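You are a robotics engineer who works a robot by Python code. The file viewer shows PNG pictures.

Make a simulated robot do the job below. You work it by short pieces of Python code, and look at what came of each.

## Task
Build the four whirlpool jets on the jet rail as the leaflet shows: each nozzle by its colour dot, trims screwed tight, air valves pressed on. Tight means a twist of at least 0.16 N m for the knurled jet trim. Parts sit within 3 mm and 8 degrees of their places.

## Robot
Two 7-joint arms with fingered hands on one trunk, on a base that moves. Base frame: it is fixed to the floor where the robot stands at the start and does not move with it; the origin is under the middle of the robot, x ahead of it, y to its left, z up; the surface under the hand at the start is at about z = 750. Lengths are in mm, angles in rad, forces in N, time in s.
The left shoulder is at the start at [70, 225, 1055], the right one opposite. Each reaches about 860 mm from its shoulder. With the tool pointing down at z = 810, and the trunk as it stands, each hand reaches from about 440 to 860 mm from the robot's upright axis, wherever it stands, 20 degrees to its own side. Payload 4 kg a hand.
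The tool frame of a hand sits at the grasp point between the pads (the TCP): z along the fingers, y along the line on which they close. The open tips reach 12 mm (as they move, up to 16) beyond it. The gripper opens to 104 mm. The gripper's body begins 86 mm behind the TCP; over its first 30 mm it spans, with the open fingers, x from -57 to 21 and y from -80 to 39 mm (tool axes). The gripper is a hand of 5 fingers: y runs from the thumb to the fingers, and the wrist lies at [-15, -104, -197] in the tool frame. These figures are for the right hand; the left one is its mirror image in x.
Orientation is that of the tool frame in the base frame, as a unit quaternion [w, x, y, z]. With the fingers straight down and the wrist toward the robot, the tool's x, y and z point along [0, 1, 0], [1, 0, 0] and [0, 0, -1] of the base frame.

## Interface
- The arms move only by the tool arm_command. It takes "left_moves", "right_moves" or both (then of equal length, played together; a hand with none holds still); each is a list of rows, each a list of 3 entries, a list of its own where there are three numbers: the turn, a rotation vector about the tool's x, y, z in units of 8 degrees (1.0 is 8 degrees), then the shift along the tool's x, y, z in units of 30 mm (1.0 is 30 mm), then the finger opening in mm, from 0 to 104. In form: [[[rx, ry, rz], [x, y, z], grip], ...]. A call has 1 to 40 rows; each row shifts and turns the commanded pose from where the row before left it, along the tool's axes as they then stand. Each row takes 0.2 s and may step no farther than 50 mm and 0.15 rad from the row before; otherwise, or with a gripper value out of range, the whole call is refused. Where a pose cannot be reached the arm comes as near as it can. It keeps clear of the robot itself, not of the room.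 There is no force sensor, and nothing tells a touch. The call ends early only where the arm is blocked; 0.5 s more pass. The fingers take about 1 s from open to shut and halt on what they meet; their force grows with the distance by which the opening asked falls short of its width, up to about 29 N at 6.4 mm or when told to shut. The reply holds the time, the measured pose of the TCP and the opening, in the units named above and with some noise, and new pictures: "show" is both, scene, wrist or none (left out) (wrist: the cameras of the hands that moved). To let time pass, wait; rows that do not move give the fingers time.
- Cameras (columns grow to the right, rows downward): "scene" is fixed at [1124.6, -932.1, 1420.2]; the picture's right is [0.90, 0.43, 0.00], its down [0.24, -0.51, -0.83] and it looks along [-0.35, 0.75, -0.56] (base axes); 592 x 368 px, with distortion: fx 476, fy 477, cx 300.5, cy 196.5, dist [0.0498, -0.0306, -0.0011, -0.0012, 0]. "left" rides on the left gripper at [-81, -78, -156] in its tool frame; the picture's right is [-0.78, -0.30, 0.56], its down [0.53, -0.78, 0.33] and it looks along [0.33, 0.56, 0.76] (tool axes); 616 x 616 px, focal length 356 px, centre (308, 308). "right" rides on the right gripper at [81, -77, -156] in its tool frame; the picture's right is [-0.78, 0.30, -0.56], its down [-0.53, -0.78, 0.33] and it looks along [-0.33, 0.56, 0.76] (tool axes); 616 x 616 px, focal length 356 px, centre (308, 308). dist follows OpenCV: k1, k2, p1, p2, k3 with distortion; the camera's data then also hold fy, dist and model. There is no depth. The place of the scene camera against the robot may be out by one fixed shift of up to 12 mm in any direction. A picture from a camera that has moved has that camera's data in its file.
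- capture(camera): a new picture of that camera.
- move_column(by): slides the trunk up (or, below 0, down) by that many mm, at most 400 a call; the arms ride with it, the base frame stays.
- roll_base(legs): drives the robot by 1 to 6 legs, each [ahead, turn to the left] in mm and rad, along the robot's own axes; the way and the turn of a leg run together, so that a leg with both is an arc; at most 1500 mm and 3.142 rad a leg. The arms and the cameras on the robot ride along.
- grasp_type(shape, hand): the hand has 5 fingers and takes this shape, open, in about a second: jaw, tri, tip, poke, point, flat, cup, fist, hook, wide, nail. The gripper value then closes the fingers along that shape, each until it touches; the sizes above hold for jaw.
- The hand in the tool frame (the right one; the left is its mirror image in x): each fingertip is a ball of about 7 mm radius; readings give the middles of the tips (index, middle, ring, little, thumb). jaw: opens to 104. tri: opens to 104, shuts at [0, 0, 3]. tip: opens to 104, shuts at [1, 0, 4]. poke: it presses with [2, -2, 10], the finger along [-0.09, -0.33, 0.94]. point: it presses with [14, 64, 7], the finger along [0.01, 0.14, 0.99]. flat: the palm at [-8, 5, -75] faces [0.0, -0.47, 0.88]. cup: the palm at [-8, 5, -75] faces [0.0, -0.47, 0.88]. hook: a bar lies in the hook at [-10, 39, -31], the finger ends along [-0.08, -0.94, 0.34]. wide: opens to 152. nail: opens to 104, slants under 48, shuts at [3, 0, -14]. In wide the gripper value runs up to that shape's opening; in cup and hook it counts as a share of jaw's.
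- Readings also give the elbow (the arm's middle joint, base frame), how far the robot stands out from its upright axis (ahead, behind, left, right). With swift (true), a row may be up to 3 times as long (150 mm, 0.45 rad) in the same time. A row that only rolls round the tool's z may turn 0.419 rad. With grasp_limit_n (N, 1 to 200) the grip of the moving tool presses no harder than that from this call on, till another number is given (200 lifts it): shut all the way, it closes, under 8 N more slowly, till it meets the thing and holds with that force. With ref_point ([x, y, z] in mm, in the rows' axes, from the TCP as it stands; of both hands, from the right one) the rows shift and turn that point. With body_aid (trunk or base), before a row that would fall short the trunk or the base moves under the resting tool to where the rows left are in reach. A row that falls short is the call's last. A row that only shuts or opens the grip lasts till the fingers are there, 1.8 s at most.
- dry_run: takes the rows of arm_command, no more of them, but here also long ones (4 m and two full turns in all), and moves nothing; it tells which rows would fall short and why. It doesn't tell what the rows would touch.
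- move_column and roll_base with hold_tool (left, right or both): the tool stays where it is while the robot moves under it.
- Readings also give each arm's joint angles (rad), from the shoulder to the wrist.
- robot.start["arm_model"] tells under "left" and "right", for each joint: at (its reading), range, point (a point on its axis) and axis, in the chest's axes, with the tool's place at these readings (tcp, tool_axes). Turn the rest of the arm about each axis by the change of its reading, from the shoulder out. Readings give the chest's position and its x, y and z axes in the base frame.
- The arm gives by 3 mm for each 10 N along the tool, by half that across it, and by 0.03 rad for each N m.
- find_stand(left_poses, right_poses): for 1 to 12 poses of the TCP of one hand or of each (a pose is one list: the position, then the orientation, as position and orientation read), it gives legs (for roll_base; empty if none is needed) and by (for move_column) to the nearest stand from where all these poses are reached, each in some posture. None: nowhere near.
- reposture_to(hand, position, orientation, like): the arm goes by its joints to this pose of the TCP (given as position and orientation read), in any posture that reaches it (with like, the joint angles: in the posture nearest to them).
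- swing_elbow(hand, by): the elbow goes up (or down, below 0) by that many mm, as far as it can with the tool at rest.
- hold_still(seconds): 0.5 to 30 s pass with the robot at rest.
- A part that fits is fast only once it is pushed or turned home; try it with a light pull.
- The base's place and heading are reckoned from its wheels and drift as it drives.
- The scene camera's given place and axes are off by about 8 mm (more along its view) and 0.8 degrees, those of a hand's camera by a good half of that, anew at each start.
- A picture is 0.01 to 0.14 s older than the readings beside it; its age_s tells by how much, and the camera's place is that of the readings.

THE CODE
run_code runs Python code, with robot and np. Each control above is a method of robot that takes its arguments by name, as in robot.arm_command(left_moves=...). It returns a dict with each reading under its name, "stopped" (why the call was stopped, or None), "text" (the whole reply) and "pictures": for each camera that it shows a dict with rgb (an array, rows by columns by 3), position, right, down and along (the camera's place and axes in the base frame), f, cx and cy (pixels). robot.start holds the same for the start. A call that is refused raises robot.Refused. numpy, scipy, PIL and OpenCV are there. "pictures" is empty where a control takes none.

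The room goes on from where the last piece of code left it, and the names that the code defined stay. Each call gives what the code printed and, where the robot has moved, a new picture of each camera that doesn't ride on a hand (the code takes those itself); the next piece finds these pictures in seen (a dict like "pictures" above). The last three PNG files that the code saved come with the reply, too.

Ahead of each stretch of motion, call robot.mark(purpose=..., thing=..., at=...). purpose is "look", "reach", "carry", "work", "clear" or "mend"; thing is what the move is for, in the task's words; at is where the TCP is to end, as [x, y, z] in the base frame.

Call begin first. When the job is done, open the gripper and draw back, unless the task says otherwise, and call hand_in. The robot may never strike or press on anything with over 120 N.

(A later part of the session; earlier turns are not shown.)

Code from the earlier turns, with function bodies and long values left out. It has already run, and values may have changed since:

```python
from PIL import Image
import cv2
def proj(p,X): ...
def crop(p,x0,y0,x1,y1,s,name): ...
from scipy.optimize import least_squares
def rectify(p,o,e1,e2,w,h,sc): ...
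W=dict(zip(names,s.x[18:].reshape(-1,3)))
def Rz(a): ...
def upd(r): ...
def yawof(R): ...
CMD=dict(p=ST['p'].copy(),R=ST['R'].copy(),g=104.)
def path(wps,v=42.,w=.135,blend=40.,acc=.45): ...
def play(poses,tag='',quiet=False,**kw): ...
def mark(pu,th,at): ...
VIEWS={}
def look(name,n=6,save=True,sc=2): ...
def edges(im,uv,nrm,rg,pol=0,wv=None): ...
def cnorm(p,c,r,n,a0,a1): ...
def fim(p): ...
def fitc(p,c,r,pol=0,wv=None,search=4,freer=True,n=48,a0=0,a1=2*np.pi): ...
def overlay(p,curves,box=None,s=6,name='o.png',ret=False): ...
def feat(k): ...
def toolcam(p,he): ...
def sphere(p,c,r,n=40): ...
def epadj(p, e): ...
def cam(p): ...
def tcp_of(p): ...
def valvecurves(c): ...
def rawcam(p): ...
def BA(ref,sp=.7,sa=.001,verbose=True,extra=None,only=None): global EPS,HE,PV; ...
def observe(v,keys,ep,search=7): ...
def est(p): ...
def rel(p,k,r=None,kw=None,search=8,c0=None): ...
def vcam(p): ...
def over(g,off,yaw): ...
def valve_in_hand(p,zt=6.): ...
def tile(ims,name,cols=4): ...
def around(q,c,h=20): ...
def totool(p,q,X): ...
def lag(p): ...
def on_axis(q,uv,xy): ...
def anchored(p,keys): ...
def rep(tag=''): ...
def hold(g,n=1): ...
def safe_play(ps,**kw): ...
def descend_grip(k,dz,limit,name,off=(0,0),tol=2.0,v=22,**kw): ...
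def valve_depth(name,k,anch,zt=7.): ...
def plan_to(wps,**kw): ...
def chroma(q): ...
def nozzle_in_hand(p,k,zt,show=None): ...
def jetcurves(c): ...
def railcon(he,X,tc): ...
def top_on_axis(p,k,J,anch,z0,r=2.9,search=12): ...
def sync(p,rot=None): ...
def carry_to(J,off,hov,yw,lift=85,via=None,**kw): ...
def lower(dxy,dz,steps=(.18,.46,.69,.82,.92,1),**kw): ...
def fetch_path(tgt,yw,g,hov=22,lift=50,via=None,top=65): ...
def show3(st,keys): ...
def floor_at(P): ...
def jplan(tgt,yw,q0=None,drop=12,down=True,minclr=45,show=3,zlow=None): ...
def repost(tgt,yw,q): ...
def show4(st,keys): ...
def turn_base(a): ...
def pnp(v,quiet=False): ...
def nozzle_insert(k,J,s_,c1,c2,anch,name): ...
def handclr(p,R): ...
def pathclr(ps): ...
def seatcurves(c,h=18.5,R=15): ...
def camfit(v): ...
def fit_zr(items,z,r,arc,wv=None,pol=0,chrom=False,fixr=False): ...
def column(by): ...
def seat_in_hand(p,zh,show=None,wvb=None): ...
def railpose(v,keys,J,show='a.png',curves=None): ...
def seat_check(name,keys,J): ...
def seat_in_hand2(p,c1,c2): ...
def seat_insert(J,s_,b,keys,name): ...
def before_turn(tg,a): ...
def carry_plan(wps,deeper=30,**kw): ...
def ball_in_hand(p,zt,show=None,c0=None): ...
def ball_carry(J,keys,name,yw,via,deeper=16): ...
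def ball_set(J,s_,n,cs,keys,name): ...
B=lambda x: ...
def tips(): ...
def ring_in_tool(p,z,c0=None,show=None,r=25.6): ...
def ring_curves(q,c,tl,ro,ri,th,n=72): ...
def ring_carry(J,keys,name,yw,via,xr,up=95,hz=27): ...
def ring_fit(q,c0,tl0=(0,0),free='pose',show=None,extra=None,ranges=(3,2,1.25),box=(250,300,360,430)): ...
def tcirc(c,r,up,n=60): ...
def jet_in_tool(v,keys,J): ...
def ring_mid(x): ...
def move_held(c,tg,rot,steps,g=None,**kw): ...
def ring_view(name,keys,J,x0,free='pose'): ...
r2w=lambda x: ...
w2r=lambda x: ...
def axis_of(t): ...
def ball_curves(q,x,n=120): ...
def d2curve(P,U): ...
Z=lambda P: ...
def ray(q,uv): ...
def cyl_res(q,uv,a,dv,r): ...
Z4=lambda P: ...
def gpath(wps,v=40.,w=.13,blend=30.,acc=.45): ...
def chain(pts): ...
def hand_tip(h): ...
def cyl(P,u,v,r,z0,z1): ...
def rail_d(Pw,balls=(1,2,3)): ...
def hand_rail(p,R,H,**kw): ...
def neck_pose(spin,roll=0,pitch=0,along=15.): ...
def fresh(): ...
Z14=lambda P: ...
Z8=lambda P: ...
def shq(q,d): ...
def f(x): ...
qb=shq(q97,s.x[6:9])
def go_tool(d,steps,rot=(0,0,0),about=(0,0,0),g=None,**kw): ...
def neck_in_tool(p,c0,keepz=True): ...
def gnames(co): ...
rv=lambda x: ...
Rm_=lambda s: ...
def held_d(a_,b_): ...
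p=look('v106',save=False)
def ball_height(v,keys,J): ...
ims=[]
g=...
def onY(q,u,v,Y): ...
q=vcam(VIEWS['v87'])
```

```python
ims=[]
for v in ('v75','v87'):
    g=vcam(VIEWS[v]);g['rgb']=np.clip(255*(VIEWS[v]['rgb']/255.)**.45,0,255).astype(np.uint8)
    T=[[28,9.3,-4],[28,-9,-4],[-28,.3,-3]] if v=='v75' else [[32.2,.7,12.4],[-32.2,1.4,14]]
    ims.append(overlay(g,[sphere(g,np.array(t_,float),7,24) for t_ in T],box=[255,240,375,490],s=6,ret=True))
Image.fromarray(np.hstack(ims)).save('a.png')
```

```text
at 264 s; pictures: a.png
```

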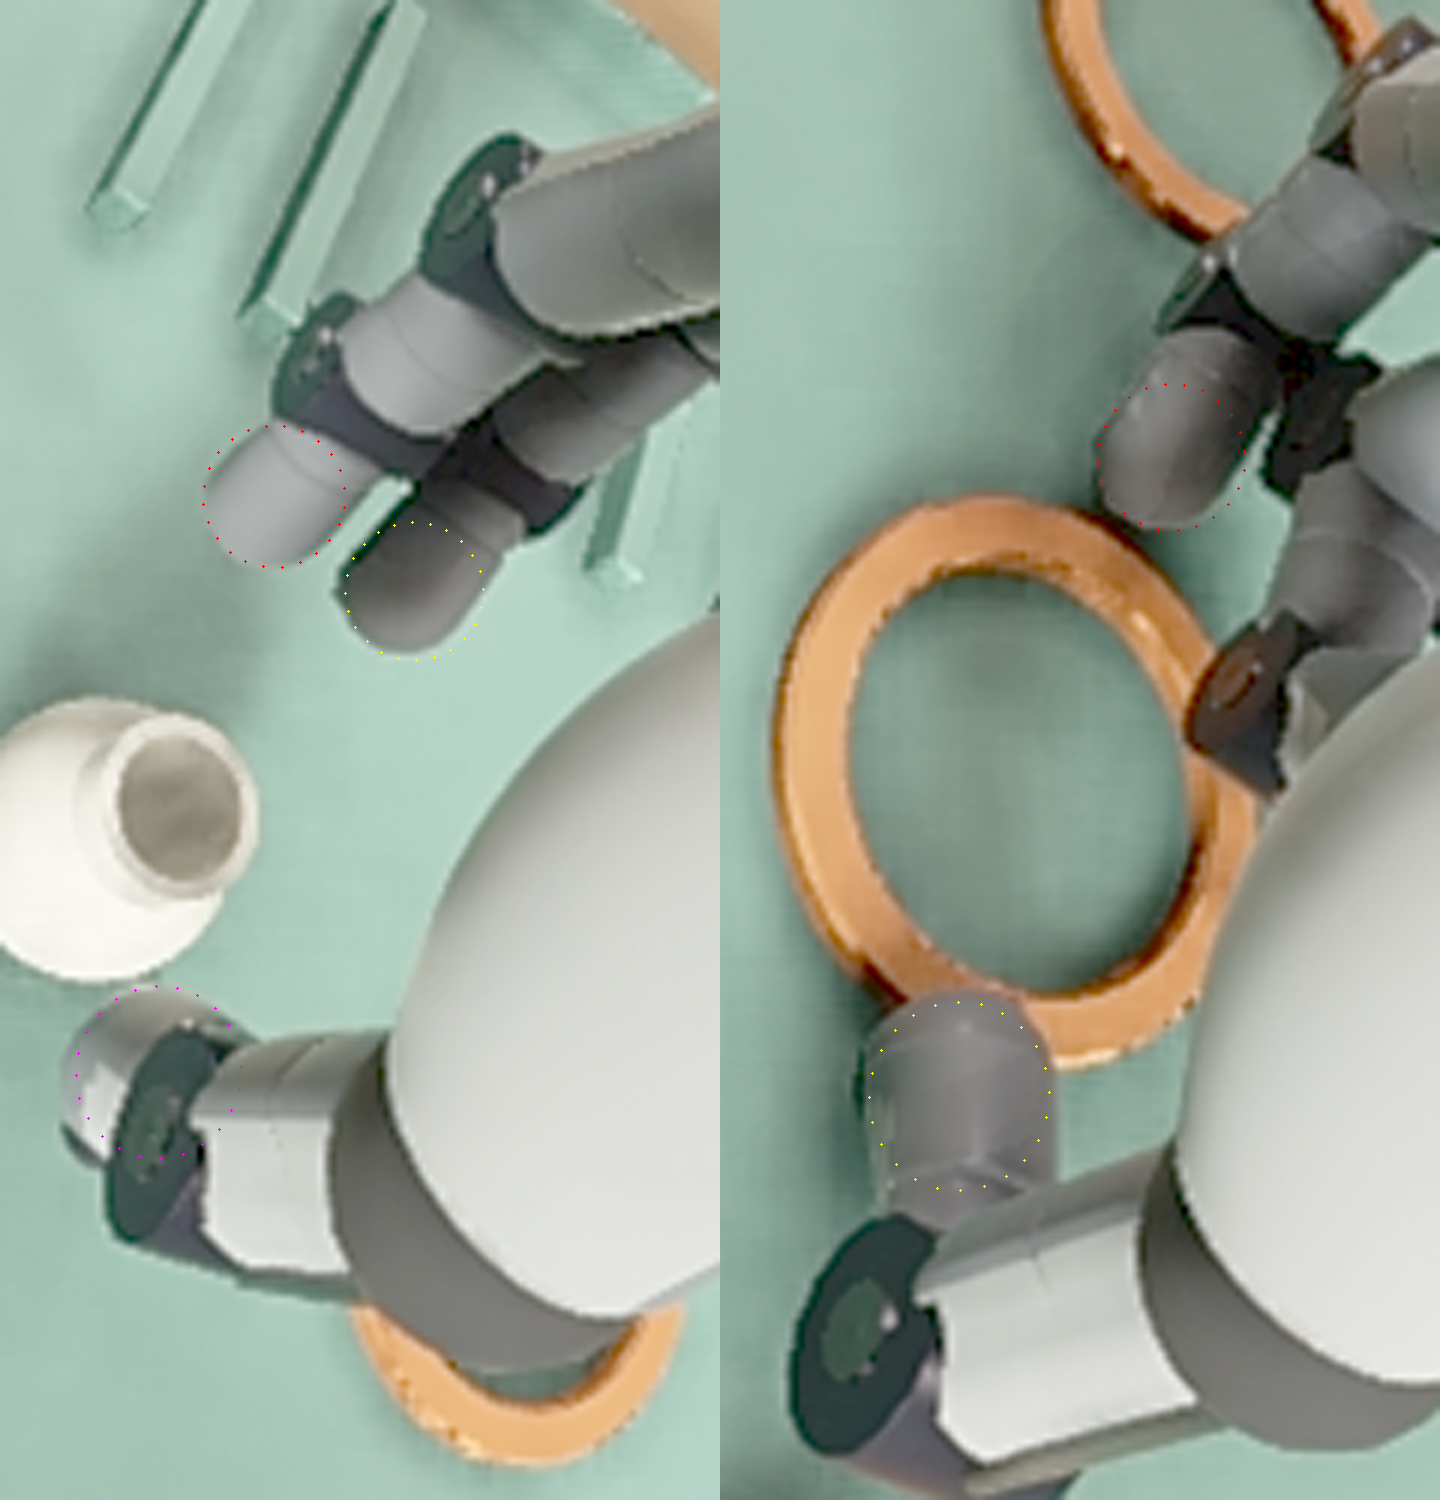

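```python
qa,qn=vcam(VIEWS['v75']),vcam(VIEWS['v87'])
for nm,ua,ta,un,tn in (('thumb',(281.7,428.3),[-28,.5,-3],(278.3,461.7),[-32.2,1.4,14]),('index',(306.3,300.8),[28,9.3,-4],(334.2,288.3),[32.2,.7,12.4])):
    for w_ in (7,8,9,10,11,12):
        A=onY(qa,*ua,ta[1]+w_)-ta;Bn=onY(qn,*un,tn[1]+w_)-tn
        print(nm,w_,'tri L %.1f slant %.0f | nail L %.1f slant %.0f'%(np.hypot(A[0],A[2]),np.degrees(np.arctan2(abs(A[0]),A[2])),np.hypot(Bn[0],Bn[2]),np.degrees(np.arctan2(abs(Bn[0]),Bn[2]))),A.round(1))
```

```text
thumb 7 tri L 20.7 slant 28 | nail L 23.2 slant 64 [-9.8  7.  18.2]
thumb 8 tri L 22.7 slant 27 | nail L 24.4 slant 60 [-10.4   8.   20.2]
thumb 9 tri L 24.7 slant 26 | nail L 25.7 slant 57 [-11.    9.   22.1]
thumb 10 tri L 26.8 slant 26 | nail L 27.1 slant 54 [-11.6  10.   24.1]
thumb 11 tri L 28.8 slant 25 | nail L 28.6 slant 52 [-12.2  11.   26.1]
thumb 12 tri L 30.9 slant 25 | nail L 30.1 slant 49 [-12.8  12.   28.1]
index 7 tri L 13.8 slant 28 | nail L 14.6 slant 62 [ 6.5  7.  12.1]
index 8 tri L 15.3 slant 18 | nail L 14.1 slant 52 [ 4.7  8.  14.5]
index 9 tri L 17.1 slant 10 | nail L 14.2 slant 41 [ 2.9  9.  16.9]
index 10 tri L 19.3 slant 3 | nail L 14.7 slant 31 [ 1.1 10.  19.2]
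index 11 tri L 21.6 slant 2 | nail L 15.7 slant 22 [-0.7 11.  21.6]
index 12 tri L 24.1 slant 6 | nail L 17.0 slant 14 [-2.5 12.  24. ]
at 264 s; pictures: none, as the robot has not moved
```

```python
sync(p)
t=CMD['p'].copy();yw=yawof(CMD['R']);s=W['r2'];y_=-.3
mark('reach','orange gasket',s+[0,0,11])
ps=carry_plan([(t+[0,0,30],yw,36),([790,-220,880],-.1,55),(s+[12,6,70],y_,80),(s+[0,0,52],y_,90)],deeper=45,blend=30)
print(len(ps),pathclr(ps));assert pathclr(ps)>25
play(ps,quiet=True)
r=upd(robot.grasp_type(shape='tri',hand='right'));CMD['g']=104
p=look('v107',save=False);c,g,r_,e=rel(p,'r2');print(c,g,r_,e,lag(p));assert e<.3 and np.linalg.norm(c-s)<5
play(path([(g+[0,0,28],y_,60),(g+[0,0,18],y_,58)],v=16,blend=5))
p=look('v108',save=False);print(tips(),rel(p,'r2'),lag(p))
crop(p,220,260,400,490,5,'a.png')
```

```text
12 130.40602370299766
[ 589.29 -323.5   755.47] [ 590.45 -322.43  753.67] 25.599732834223527 0.17510572535239288 [-1.16 -1.07  1.8 ]
 t=268.7 p [ 590.6 -322.2  773.9] err [0.1 0.2 2.2] [-0.5  0.2  0. ] yaw -17 g 60.3 elbow [ 392. -417. 1246.] q [ 0.8   1.78 -1.93  2.   -0.09 -0.69  2.28] clr 131 cz 1215 
[[ 37.7   7.5  -3.7]
 [ 37.5  -9.   -4.1]
 [ -7.3 -24.9  55.3]
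 [ -9.3 -36.5  62.1]
 [-36.9   0.   -2.7]] (array([ 590.45, -323.92,  755.47]), array([ 590.28, -323.82,  753.91]), np.float64(25.602117832374006), np.float64(0.16927447667809062)) [ 0.17 -0.09  1.55]
at 269 s; pictures: scene, a.png
```

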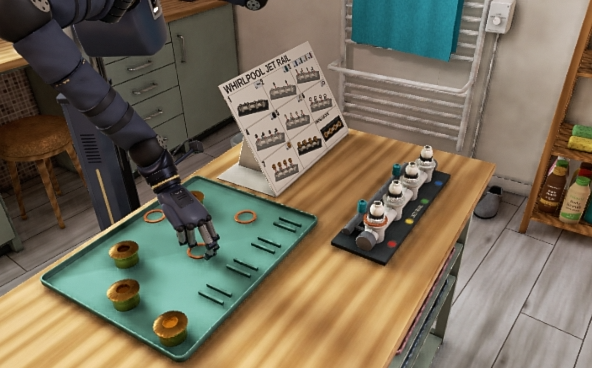

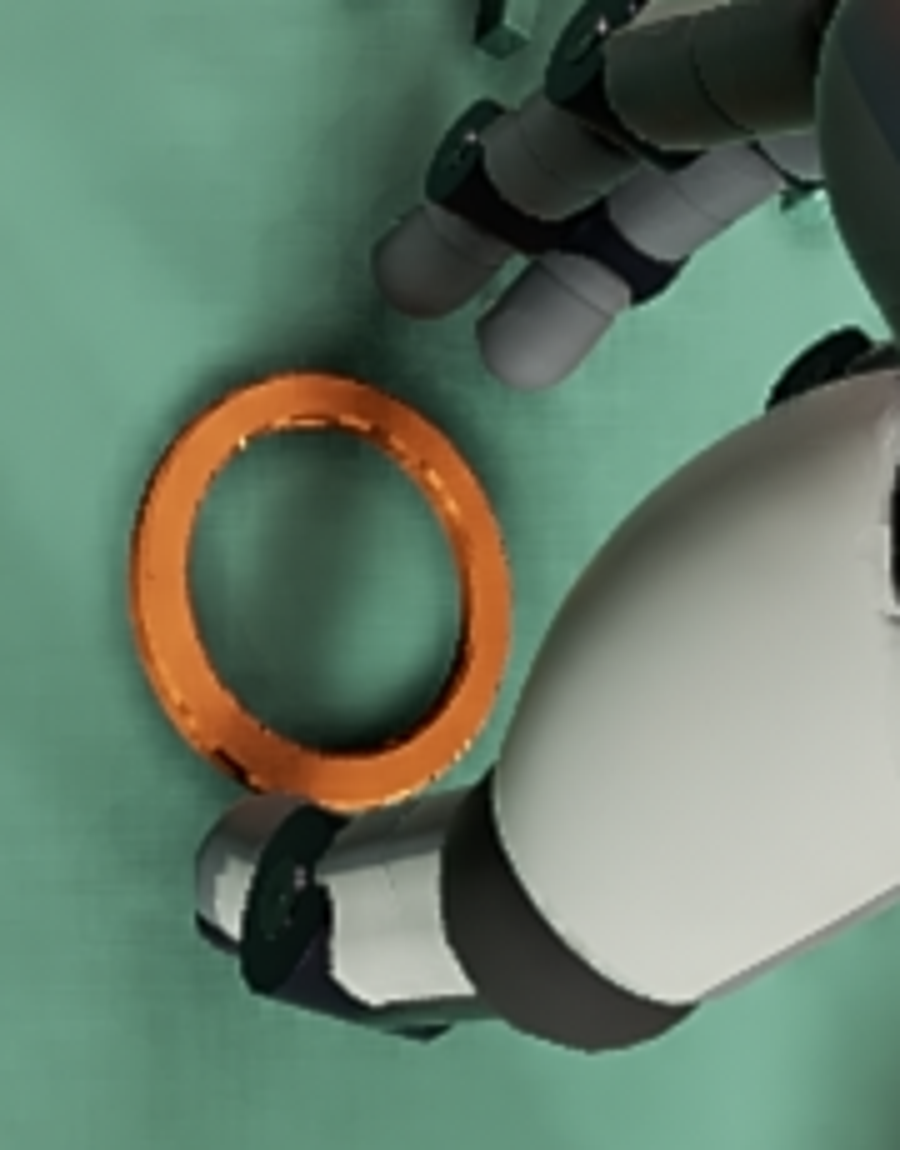

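```python
c,g,r_,e=rel(p,'r2');yw=yawof(CMD['R']);d=Rz(-yw)@(g-CMD['p']);print(d);l0=lag(p)
go_tool([d[0]-.8,d[1]+.4,-8.3],((.4,.7),(.8,1),(1,1)),g=54)
p=look('v109',save=False);c,g,r_,e=rel(p,'r2');print(tips(),Rz(-yw)@(g-CMD['p']),r_,e,lag(p)-l0,est(p)[0])
crop(p,220,260,400,490,5,'a.png')
```

```text
[  0.24  -1.38 -17.76]
 t=269.6 p [ 589.7 -323.4  766.9] err [ 0.1 -0.2  3.5] [-0.5  0.1  0. ] yaw -17 g 53.5 elbow [ 398. -414. 1238.] q [ 0.8   1.76 -1.95  1.98 -0.11 -0.69  2.31] clr 132 cz 1214 
[[ 34.5   9.6  -3.7]
 [ 34.2  -8.9  -3.4]
 [ -7.3 -24.9  55.3]
 [ -9.6 -35.8  60.6]
 [-35.3   0.1  -2.6]] [  0.72   0.16 -11.64] 25.56601828862333 0.1838260188555783 [-0.25 -0.05  2.18] [ 589.56 -323.35  767.11]
at 270 s; pictures: scene, a.png
```

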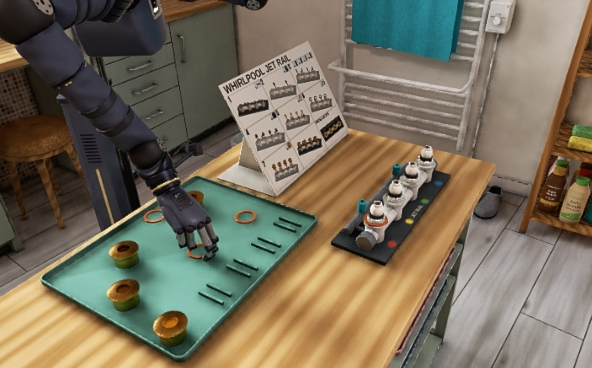

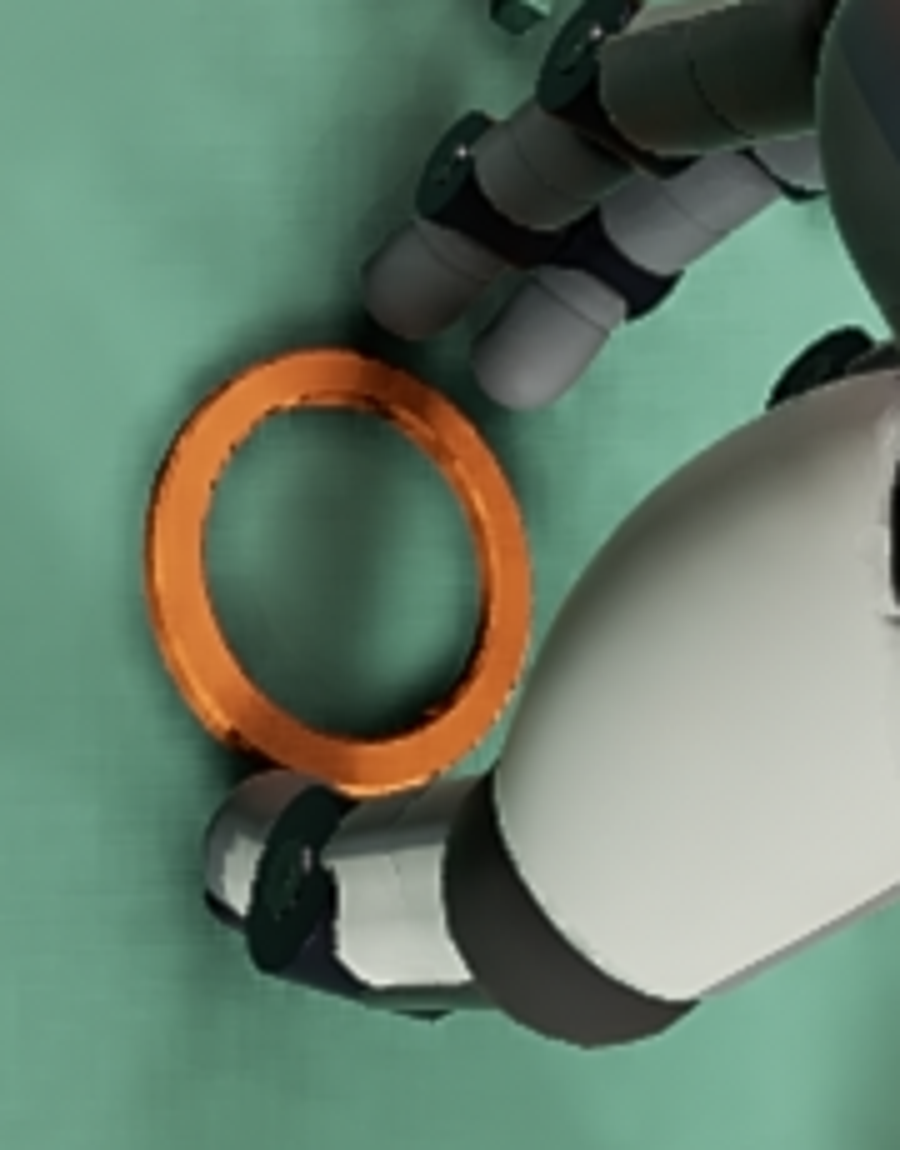

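```python
play(hold(0),grasp_limit_n=10)
p2=look('v110',save=False);print(tips(),lag(p2)-l0);xr=ring_fit(vcam(p2),[.7,.2,-10.7])
tile([cv2.resize(x['rgb'][290:460,230:390],None,fx=5,fy=5,interpolation=cv2.INTER_CUBIC) for x in(p,p2)],'a.png')
```

```text
t=270.3 p [ 589.7 -323.4  767.1] err [ 0.1 -0.2  3.7] [-0.4  0.1  0. ] yaw -17 g 42.2 elbow [ 398. -415. 1241.] q [ 0.8   1.76 -1.95  1.99 -0.11 -0.69  2.31] clr 132 cz 1214 
[[ 28.5   8.8  -4. ]
 [ 25.5  -9.2  -4.2]
 [ -7.3 -24.9  55.3]
 [ -9.6 -35.8  60.6]
 [-30.3   0.1  -2.7]] [-0.24 -0.04  2.4 ]
ring c [-0.89  1.66 -9.45] tilt deg [ 1.6 -0.9] [25.25 19.7   3.1 ] n 52 e 0.18
at 270 s; pictures: scene, a.png
```

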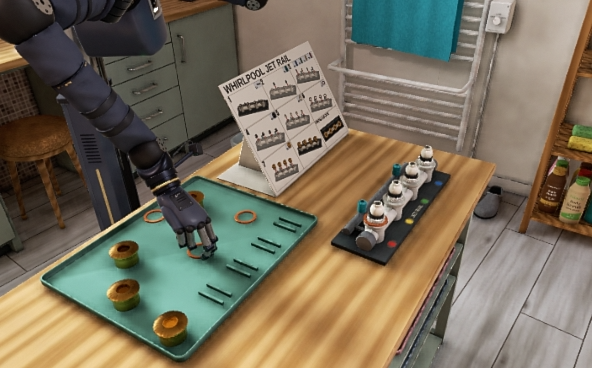

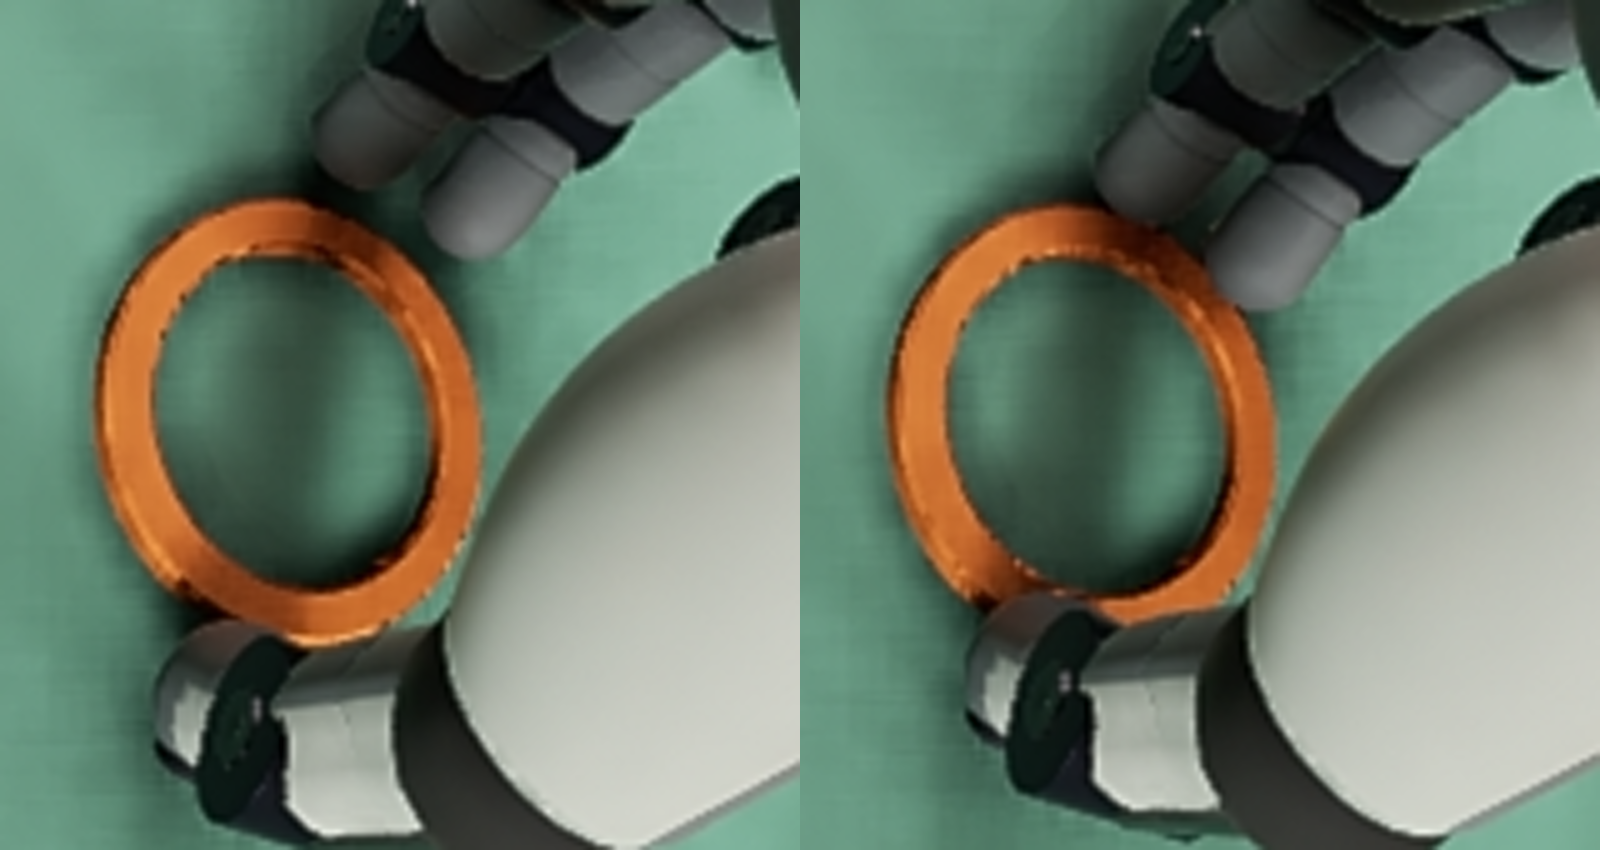

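```python
mark('carry','orange gasket',W['J2']+[0,0,-5])
go_tool([0,0,3.0],((.45,0),(.8,0),(1,0),(1,0)))
p3=look('v111',save=False);print(tips(),lag(p3)-l0,est(p3)[0]);xr=ring_fit(vcam(p3),[.7,.2,-10.7])
tile([cv2.resize(x['rgb'][290:460,230:390],None,fx=5,fy=5,interpolation=cv2.INTER_CUBIC) for x in(p2,p3)],'a.png')
```

```text
t=271.6 p [ 589.1 -322.9  768.2] err [-0.5  0.3  1.8] [-0.5  0.2  0. ] yaw -17 g 34.2 elbow [ 394. -414. 1243.] q [ 0.8   1.77 -1.94  2.   -0.1  -0.69  2.3 ] clr 132 cz 1215 
[[ 21.2   8.2  -3.4]
 [ 23.6  -8.4  -4.5]
 [ -5.3 -24.5  61.5]
 [ -6.3 -36.5  68.2]
 [-26.3  -0.4  -1.7]] [-1.36  0.09  1.01] [ 588.45 -323.21  768.93]
ring c [ -1.01   1.36 -13.73] tilt deg [-0.8  0.5] [25.25 19.7   3.1 ] n 44 e 0.11
at 272 s; pictures: scene, a.png
```

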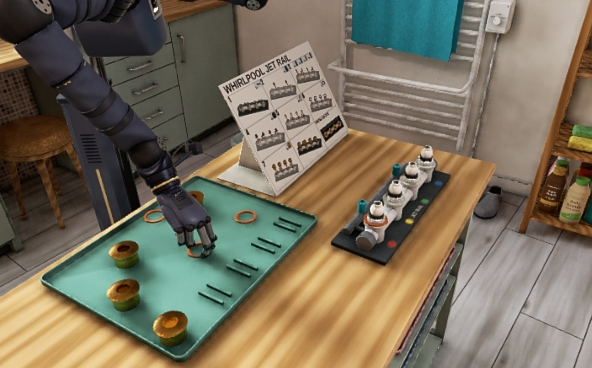

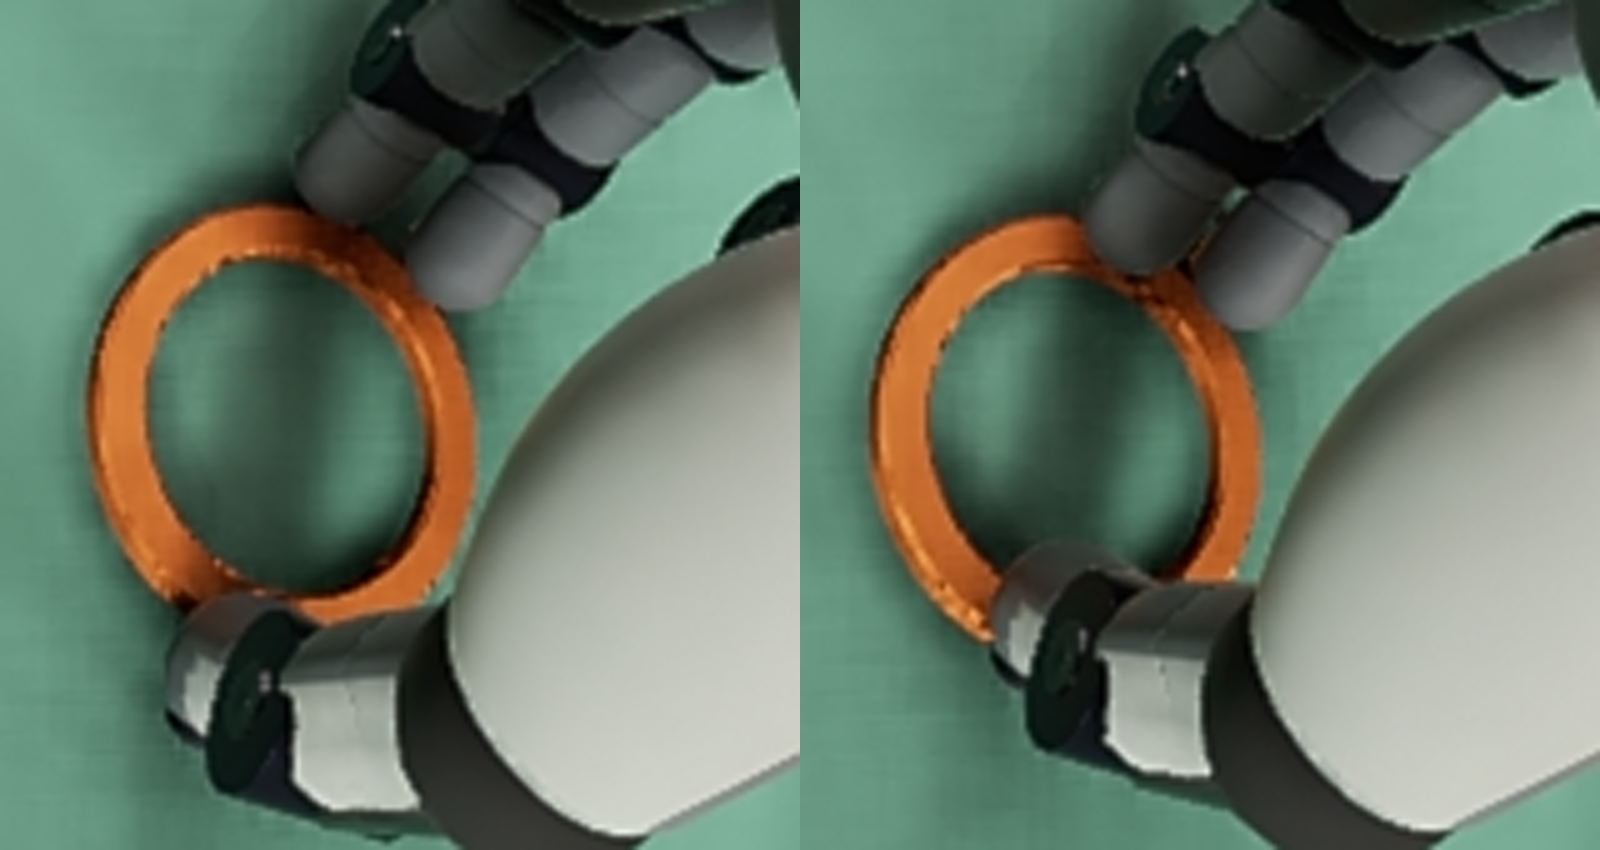

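```python
go_tool([0,0,14],((.15,0),(.45,0),(.8,0),(1,0)))
p4=look('v112',save=False);print(tips(),lag(p4)-l0,est(p4)[0]);xr=ring_fit(vcam(p4),[-1,1.4,-13])
tile([cv2.resize(x['rgb'][290:460,230:390],None,fx=5,fy=5,interpolation=cv2.INTER_CUBIC) for x in(p3,p4)],'a.png')
```

```text
t=272.9 p [ 589.1 -322.5  782.6] err [-0.5  0.7  2.2] [-0.5  0.2  0. ] yaw -17 g 15.6 elbow [ 388. -420. 1252.] q [ 0.79  1.81 -1.91  2.03 -0.06 -0.68  2.24] clr 132 cz 1215 
[[ 14.5   8.1  -4.7]
 [ 12.1  -8.7  -4.5]
 [ -7.3 -24.8  56.5]
 [ -9.5 -36.   61.9]
 [-15.5  -0.1  -3. ]] [-0.79  0.69  1.12] [ 589.01 -322.61  783.04]
ring c [  36.35  -60.76 -140.66] tilt deg [103.3  35.7] [25.25 19.7   3.1 ] n 6 e 0.00
at 273 s; pictures: scene, a.png
```

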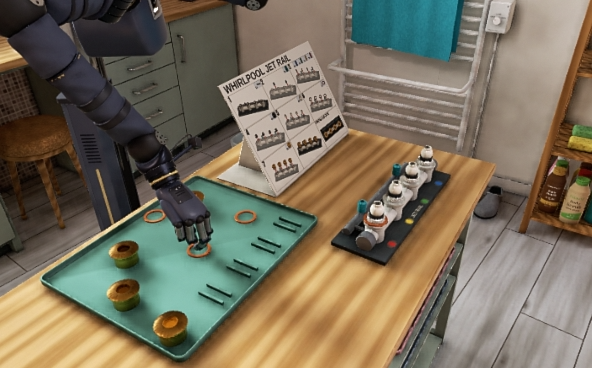

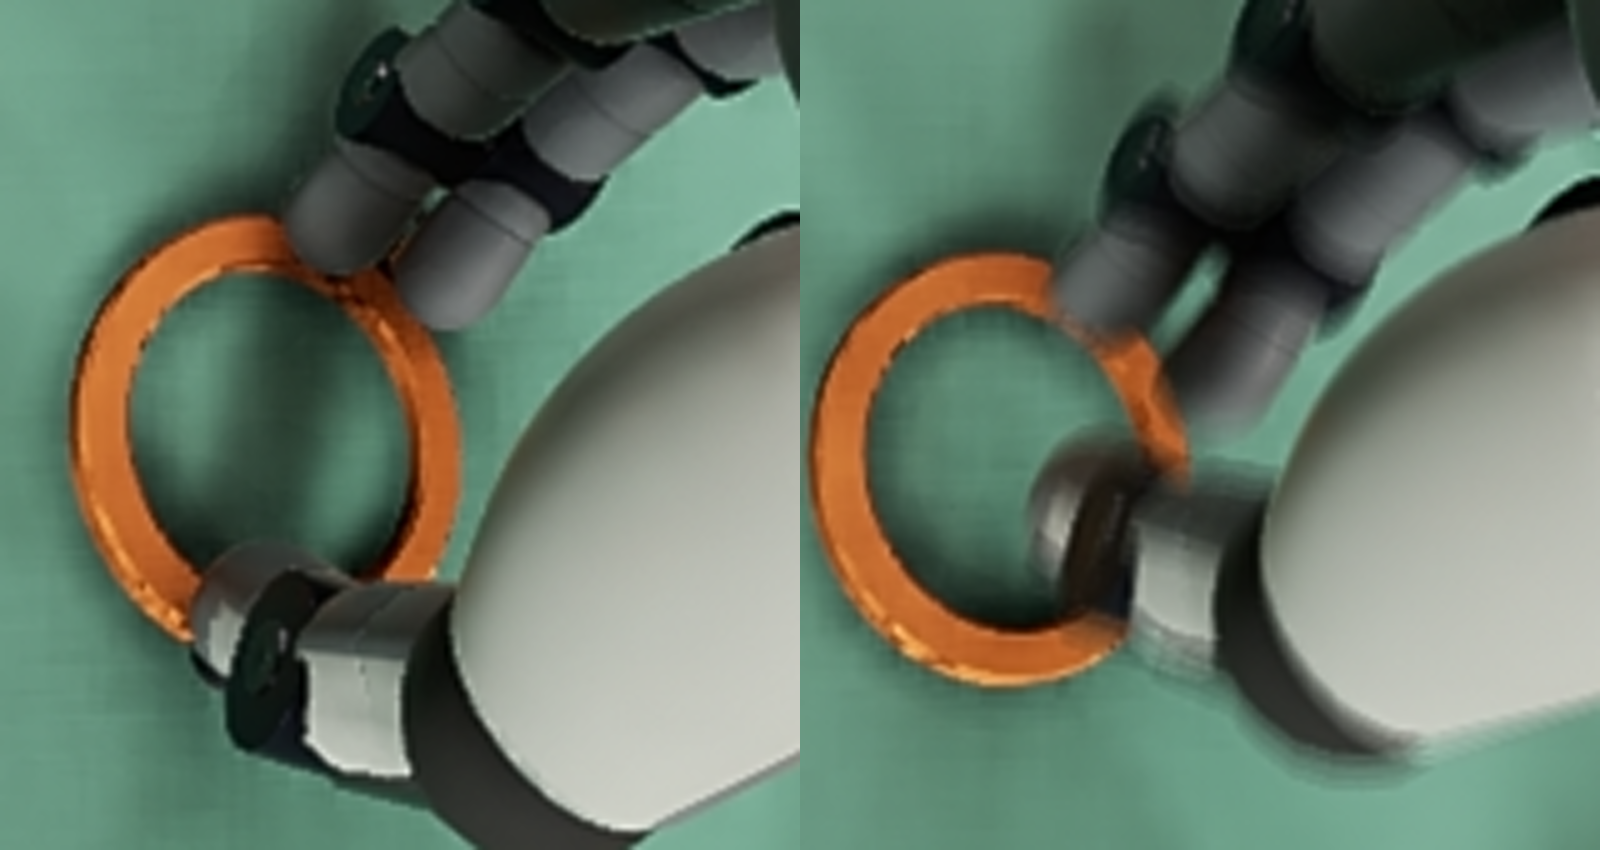

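```python
mark('mend','orange gasket',W['r2']+[0,0,11])
c,g,r_,e=rel(p4,'r2');d=Rz(-yw)@(g-CMD['p']);print(c,d,e);R=CMD['R'];t0=CMD['p'].copy()
t=np.r_[(t0+Rz(yw)@[d[0]+.3,d[1]+.2,0])[:2],763.4]
play([(t0,R,32),(t0+(t-t0)*.1,R,51),(t0+(t-t0)*.35,R,51),(t0+(t-t0)*.7,R,51),(t0+(t-t0)*.92,R,51),(t,R,51)])
p=look('v113',save=False);c,g,r_,e=rel(p,'r2');print(tips()[[0,1,4]],Rz(-yw)@(g-CMD['p']),est(p)[0])
play(hold(0,2),grasp_limit_n=6)
p2=look('v114',save=False);print(tips()[[0,1,4]],est(p2)[0]);xr=ring_fit(vcam(p2),[0,.2,-10.7])
tile([cv2.resize(x['rgb'][290:460,230:390],None,fx=5,fy=5,interpolation=cv2.INTER_CUBIC) for x in(p,p2)],'a.png')
```

```text
[ 586.21 -319.93  755.47] [ -3.47   1.73 -27.58] 0.23933771188483527
 t=275.5 p [ 587.3 -321.1  767. ] err [ 0.1 -0.7  3.6] [-0.6 -0.2  0. ] yaw -17 g 50.8 elbow [ 398. -418. 1240.] q [ 0.8   1.76 -1.95  2.   -0.13 -0.71  2.32] clr 130 cz 1215 
[[ 33.    7.4  -4.5]
 [ 32.4  -8.7  -3.9]
 [-33.4   0.2  -3.6]] [ -0.14   0.33 -11.37] [ 586.44 -321.8   766.84]
 t=276.4 p [ 587.7 -320.7  767.4] err [ 0.5 -0.3  4. ] [-0.6 -0.2  0. ] yaw -17 g 39.3 elbow [ 400. -414. 1242.] q [ 0.8   1.76 -1.95  2.   -0.13 -0.71  2.32] clr 129 cz 1215 
[[ 27.1   8.4  -4.4]
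 [ 25.7  -9.6  -3.7]
 [-30.1  -0.5  -2.8]] [ 586.88 -321.39  767.25]
ring c [ -0.09   0.   -11.67] tilt deg [-0.1  0. ] [25.25 19.7   3.1 ] n 52 e 0.19
at 276 s; pictures: scene, a.png
```

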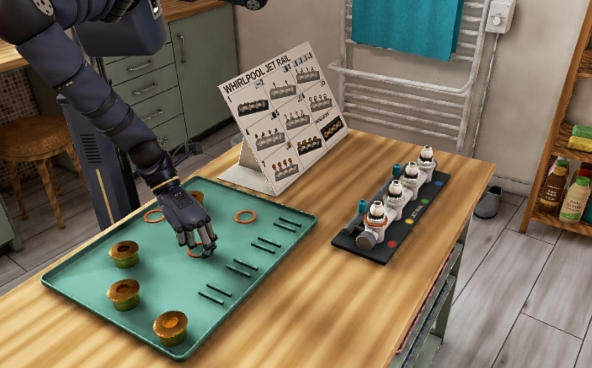

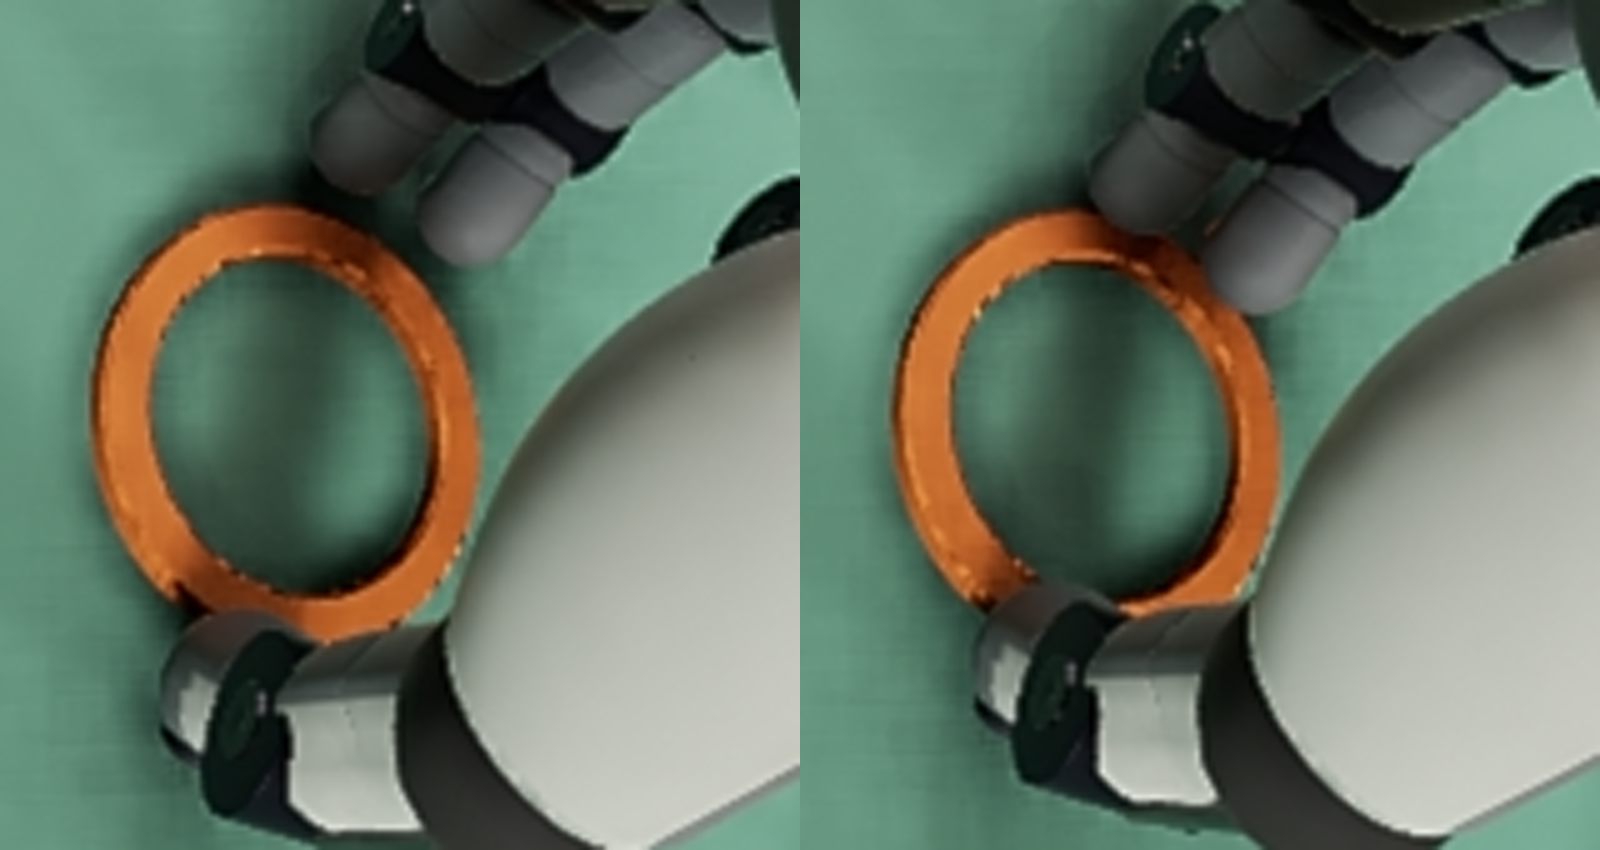

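```python
play(hold(0,4),grasp_limit_n=14)
p3=look('v115',save=False);print(tips()[[0,1,4]],est(p3)[0]);xr=ring_fit(vcam(p3),[0,.2,-10.7])
tile([cv2.resize(x['rgb'][290:460,230:390],None,fx=5,fy=5,interpolation=cv2.INTER_CUBIC) for x in(p2,p3)],'a.png')
```

```text
t=277.3 p [ 587.6 -320.7  767.1] err [ 0.4 -0.3  3.7] [-0.6  0.   0. ] yaw -17 g 39.1 elbow [ 396. -415. 1239.] q [ 0.8   1.76 -1.95  2.   -0.12 -0.71  2.32] clr 129 cz 1215 
[[ 26.5   8.8  -4. ]
 [ 25.4  -8.8  -4.1]
 [-28.6  -0.3  -3.2]] [ 586.68 -320.8   767.28]
ring c [  0.12   0.54 -10.54] tilt deg [0.2 0.5] [25.25 19.7   3.1 ] n 48 e 0.19
at 277 s; pictures: scene, a.png
```

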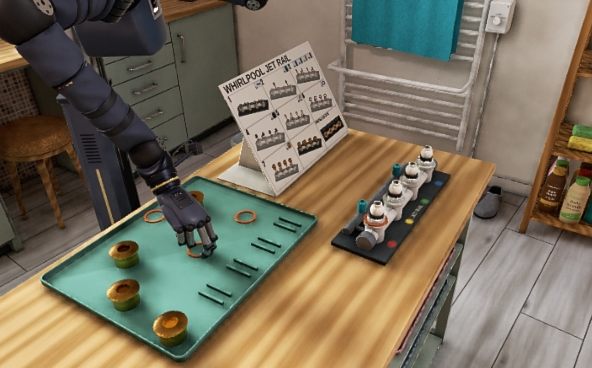

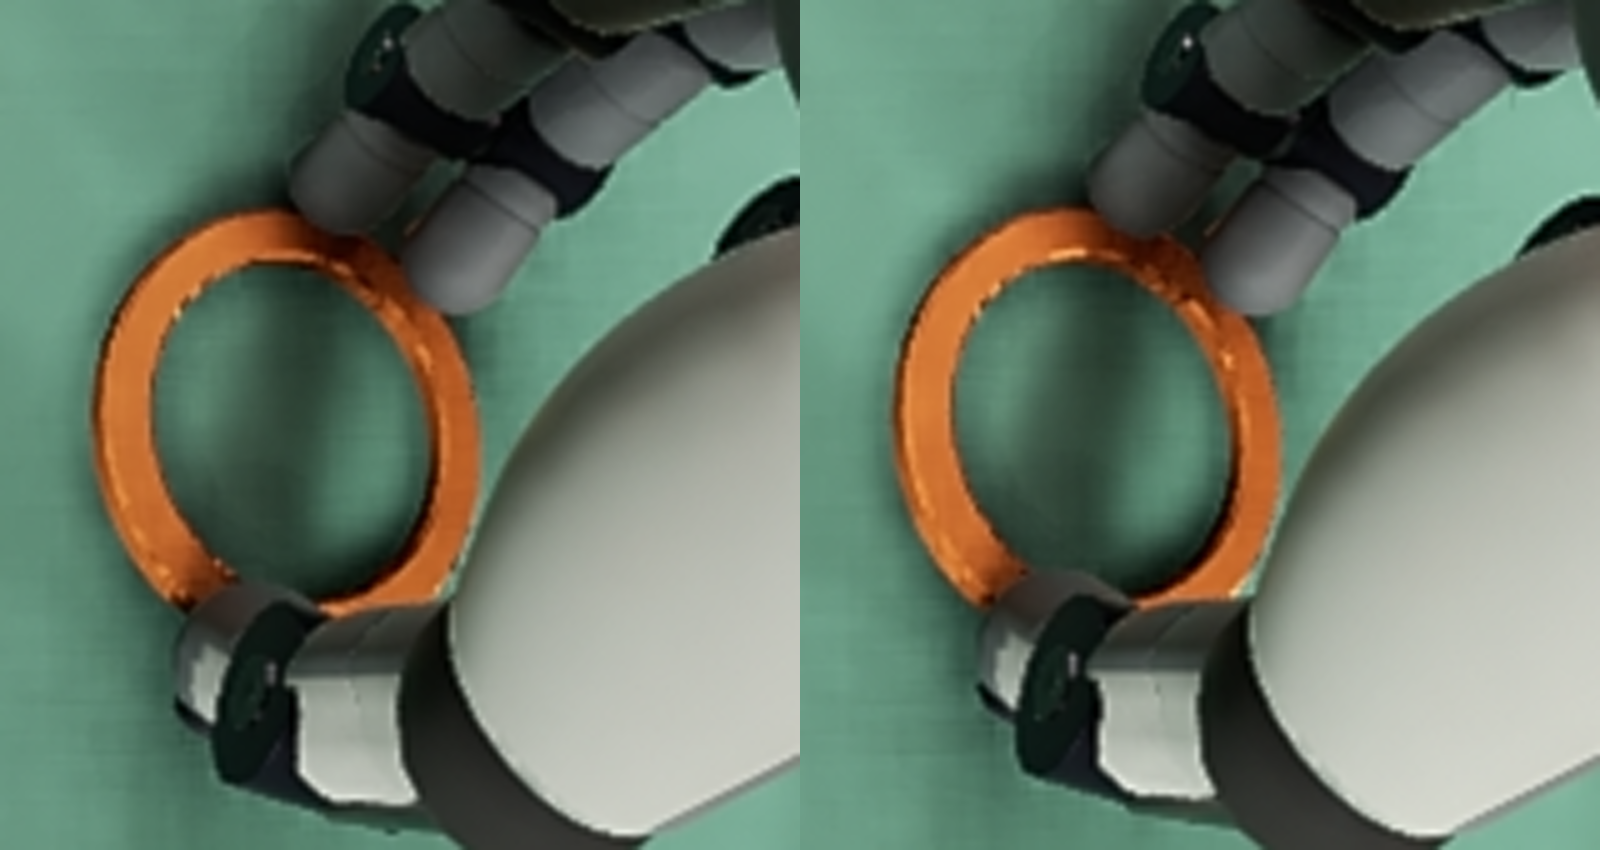

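```python
go_tool([0,0,24],((1/3,0),(2/3,0),(1,0)))
p4=look('v116',save=False);print(tips()[[0,1,4]],est(p4)[0])
tile([cv2.resize(x['rgb'][290:460,210:390],None,fx=4,fy=4,interpolation=cv2.INTER_CUBIC) for x in(p3,p4)],'a.png')
```

```text
t=278.4 p [ 585.9 -320.3  788.9] err [-1.3  0.1  1.5] [-0.5  0.2 -0.1] yaw -17 g 23.1 elbow [ 385. -420. 1254.] q [ 0.79  1.82 -1.9   2.05 -0.06 -0.7   2.24] clr 130 cz 1215 
[[ 18.    8.6  -4.3]
 [ 15.8  -8.7  -4. ]
 [-19.1  -0.1  -1.7]] [ 585.81 -320.18  788.4 ]
at 279 s; pictures: scene, a.png
```

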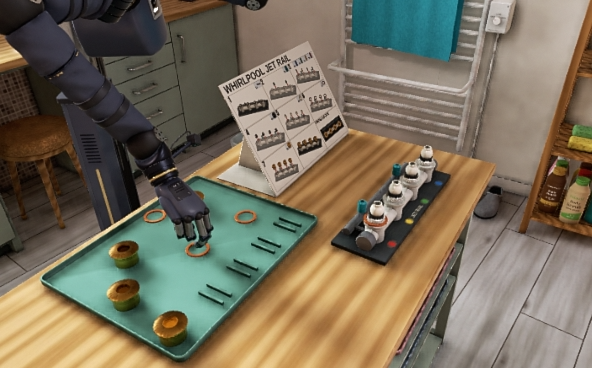

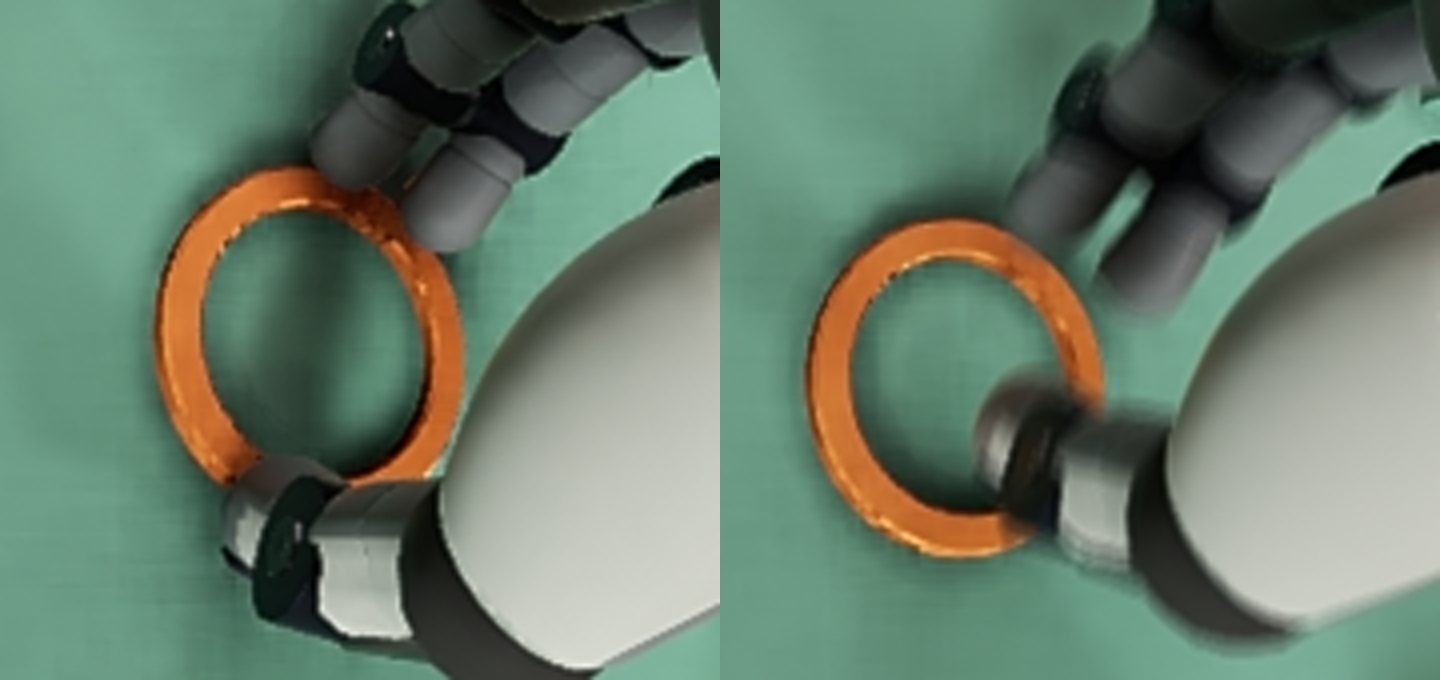

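```python
p=look('v117',save=False)
ims=[]
for v in ('v84','v107'):
    q=cam(VIEWS[v]);im=rectify(q,np.array([790,-110,760.]),np.array([0,-1,0.]),np.array([-1,0,0.]),380,140,4).copy()
    for k in range(0,140,10):
        cv2.line(im,(0,k*4),(10,k*4),(255,255,0),1);cv2.putText(im,str(790-k),(12,k*4+5),0,.4,(255,255,0))
    for k in range(0,380,10):
        cv2.line(im,(k*4,548),(k*4,560),(255,255,0),1)
        if k%20==10: cv2.putText(im,str(-110-k),(k*4-18,544),0,.4,(255,255,0))
    ims.append(im)
Image.fromarray(np.vstack(ims)).save('a.png');print(rel(p,'r2'))
```

```text
(array([ 582.62, -320.03,  755.47]), array([ 583.96, -320.28,  754.52]), np.float64(25.71787870829363), np.float64(0.14732971942336012))
at 279 s; pictures: a.png
```

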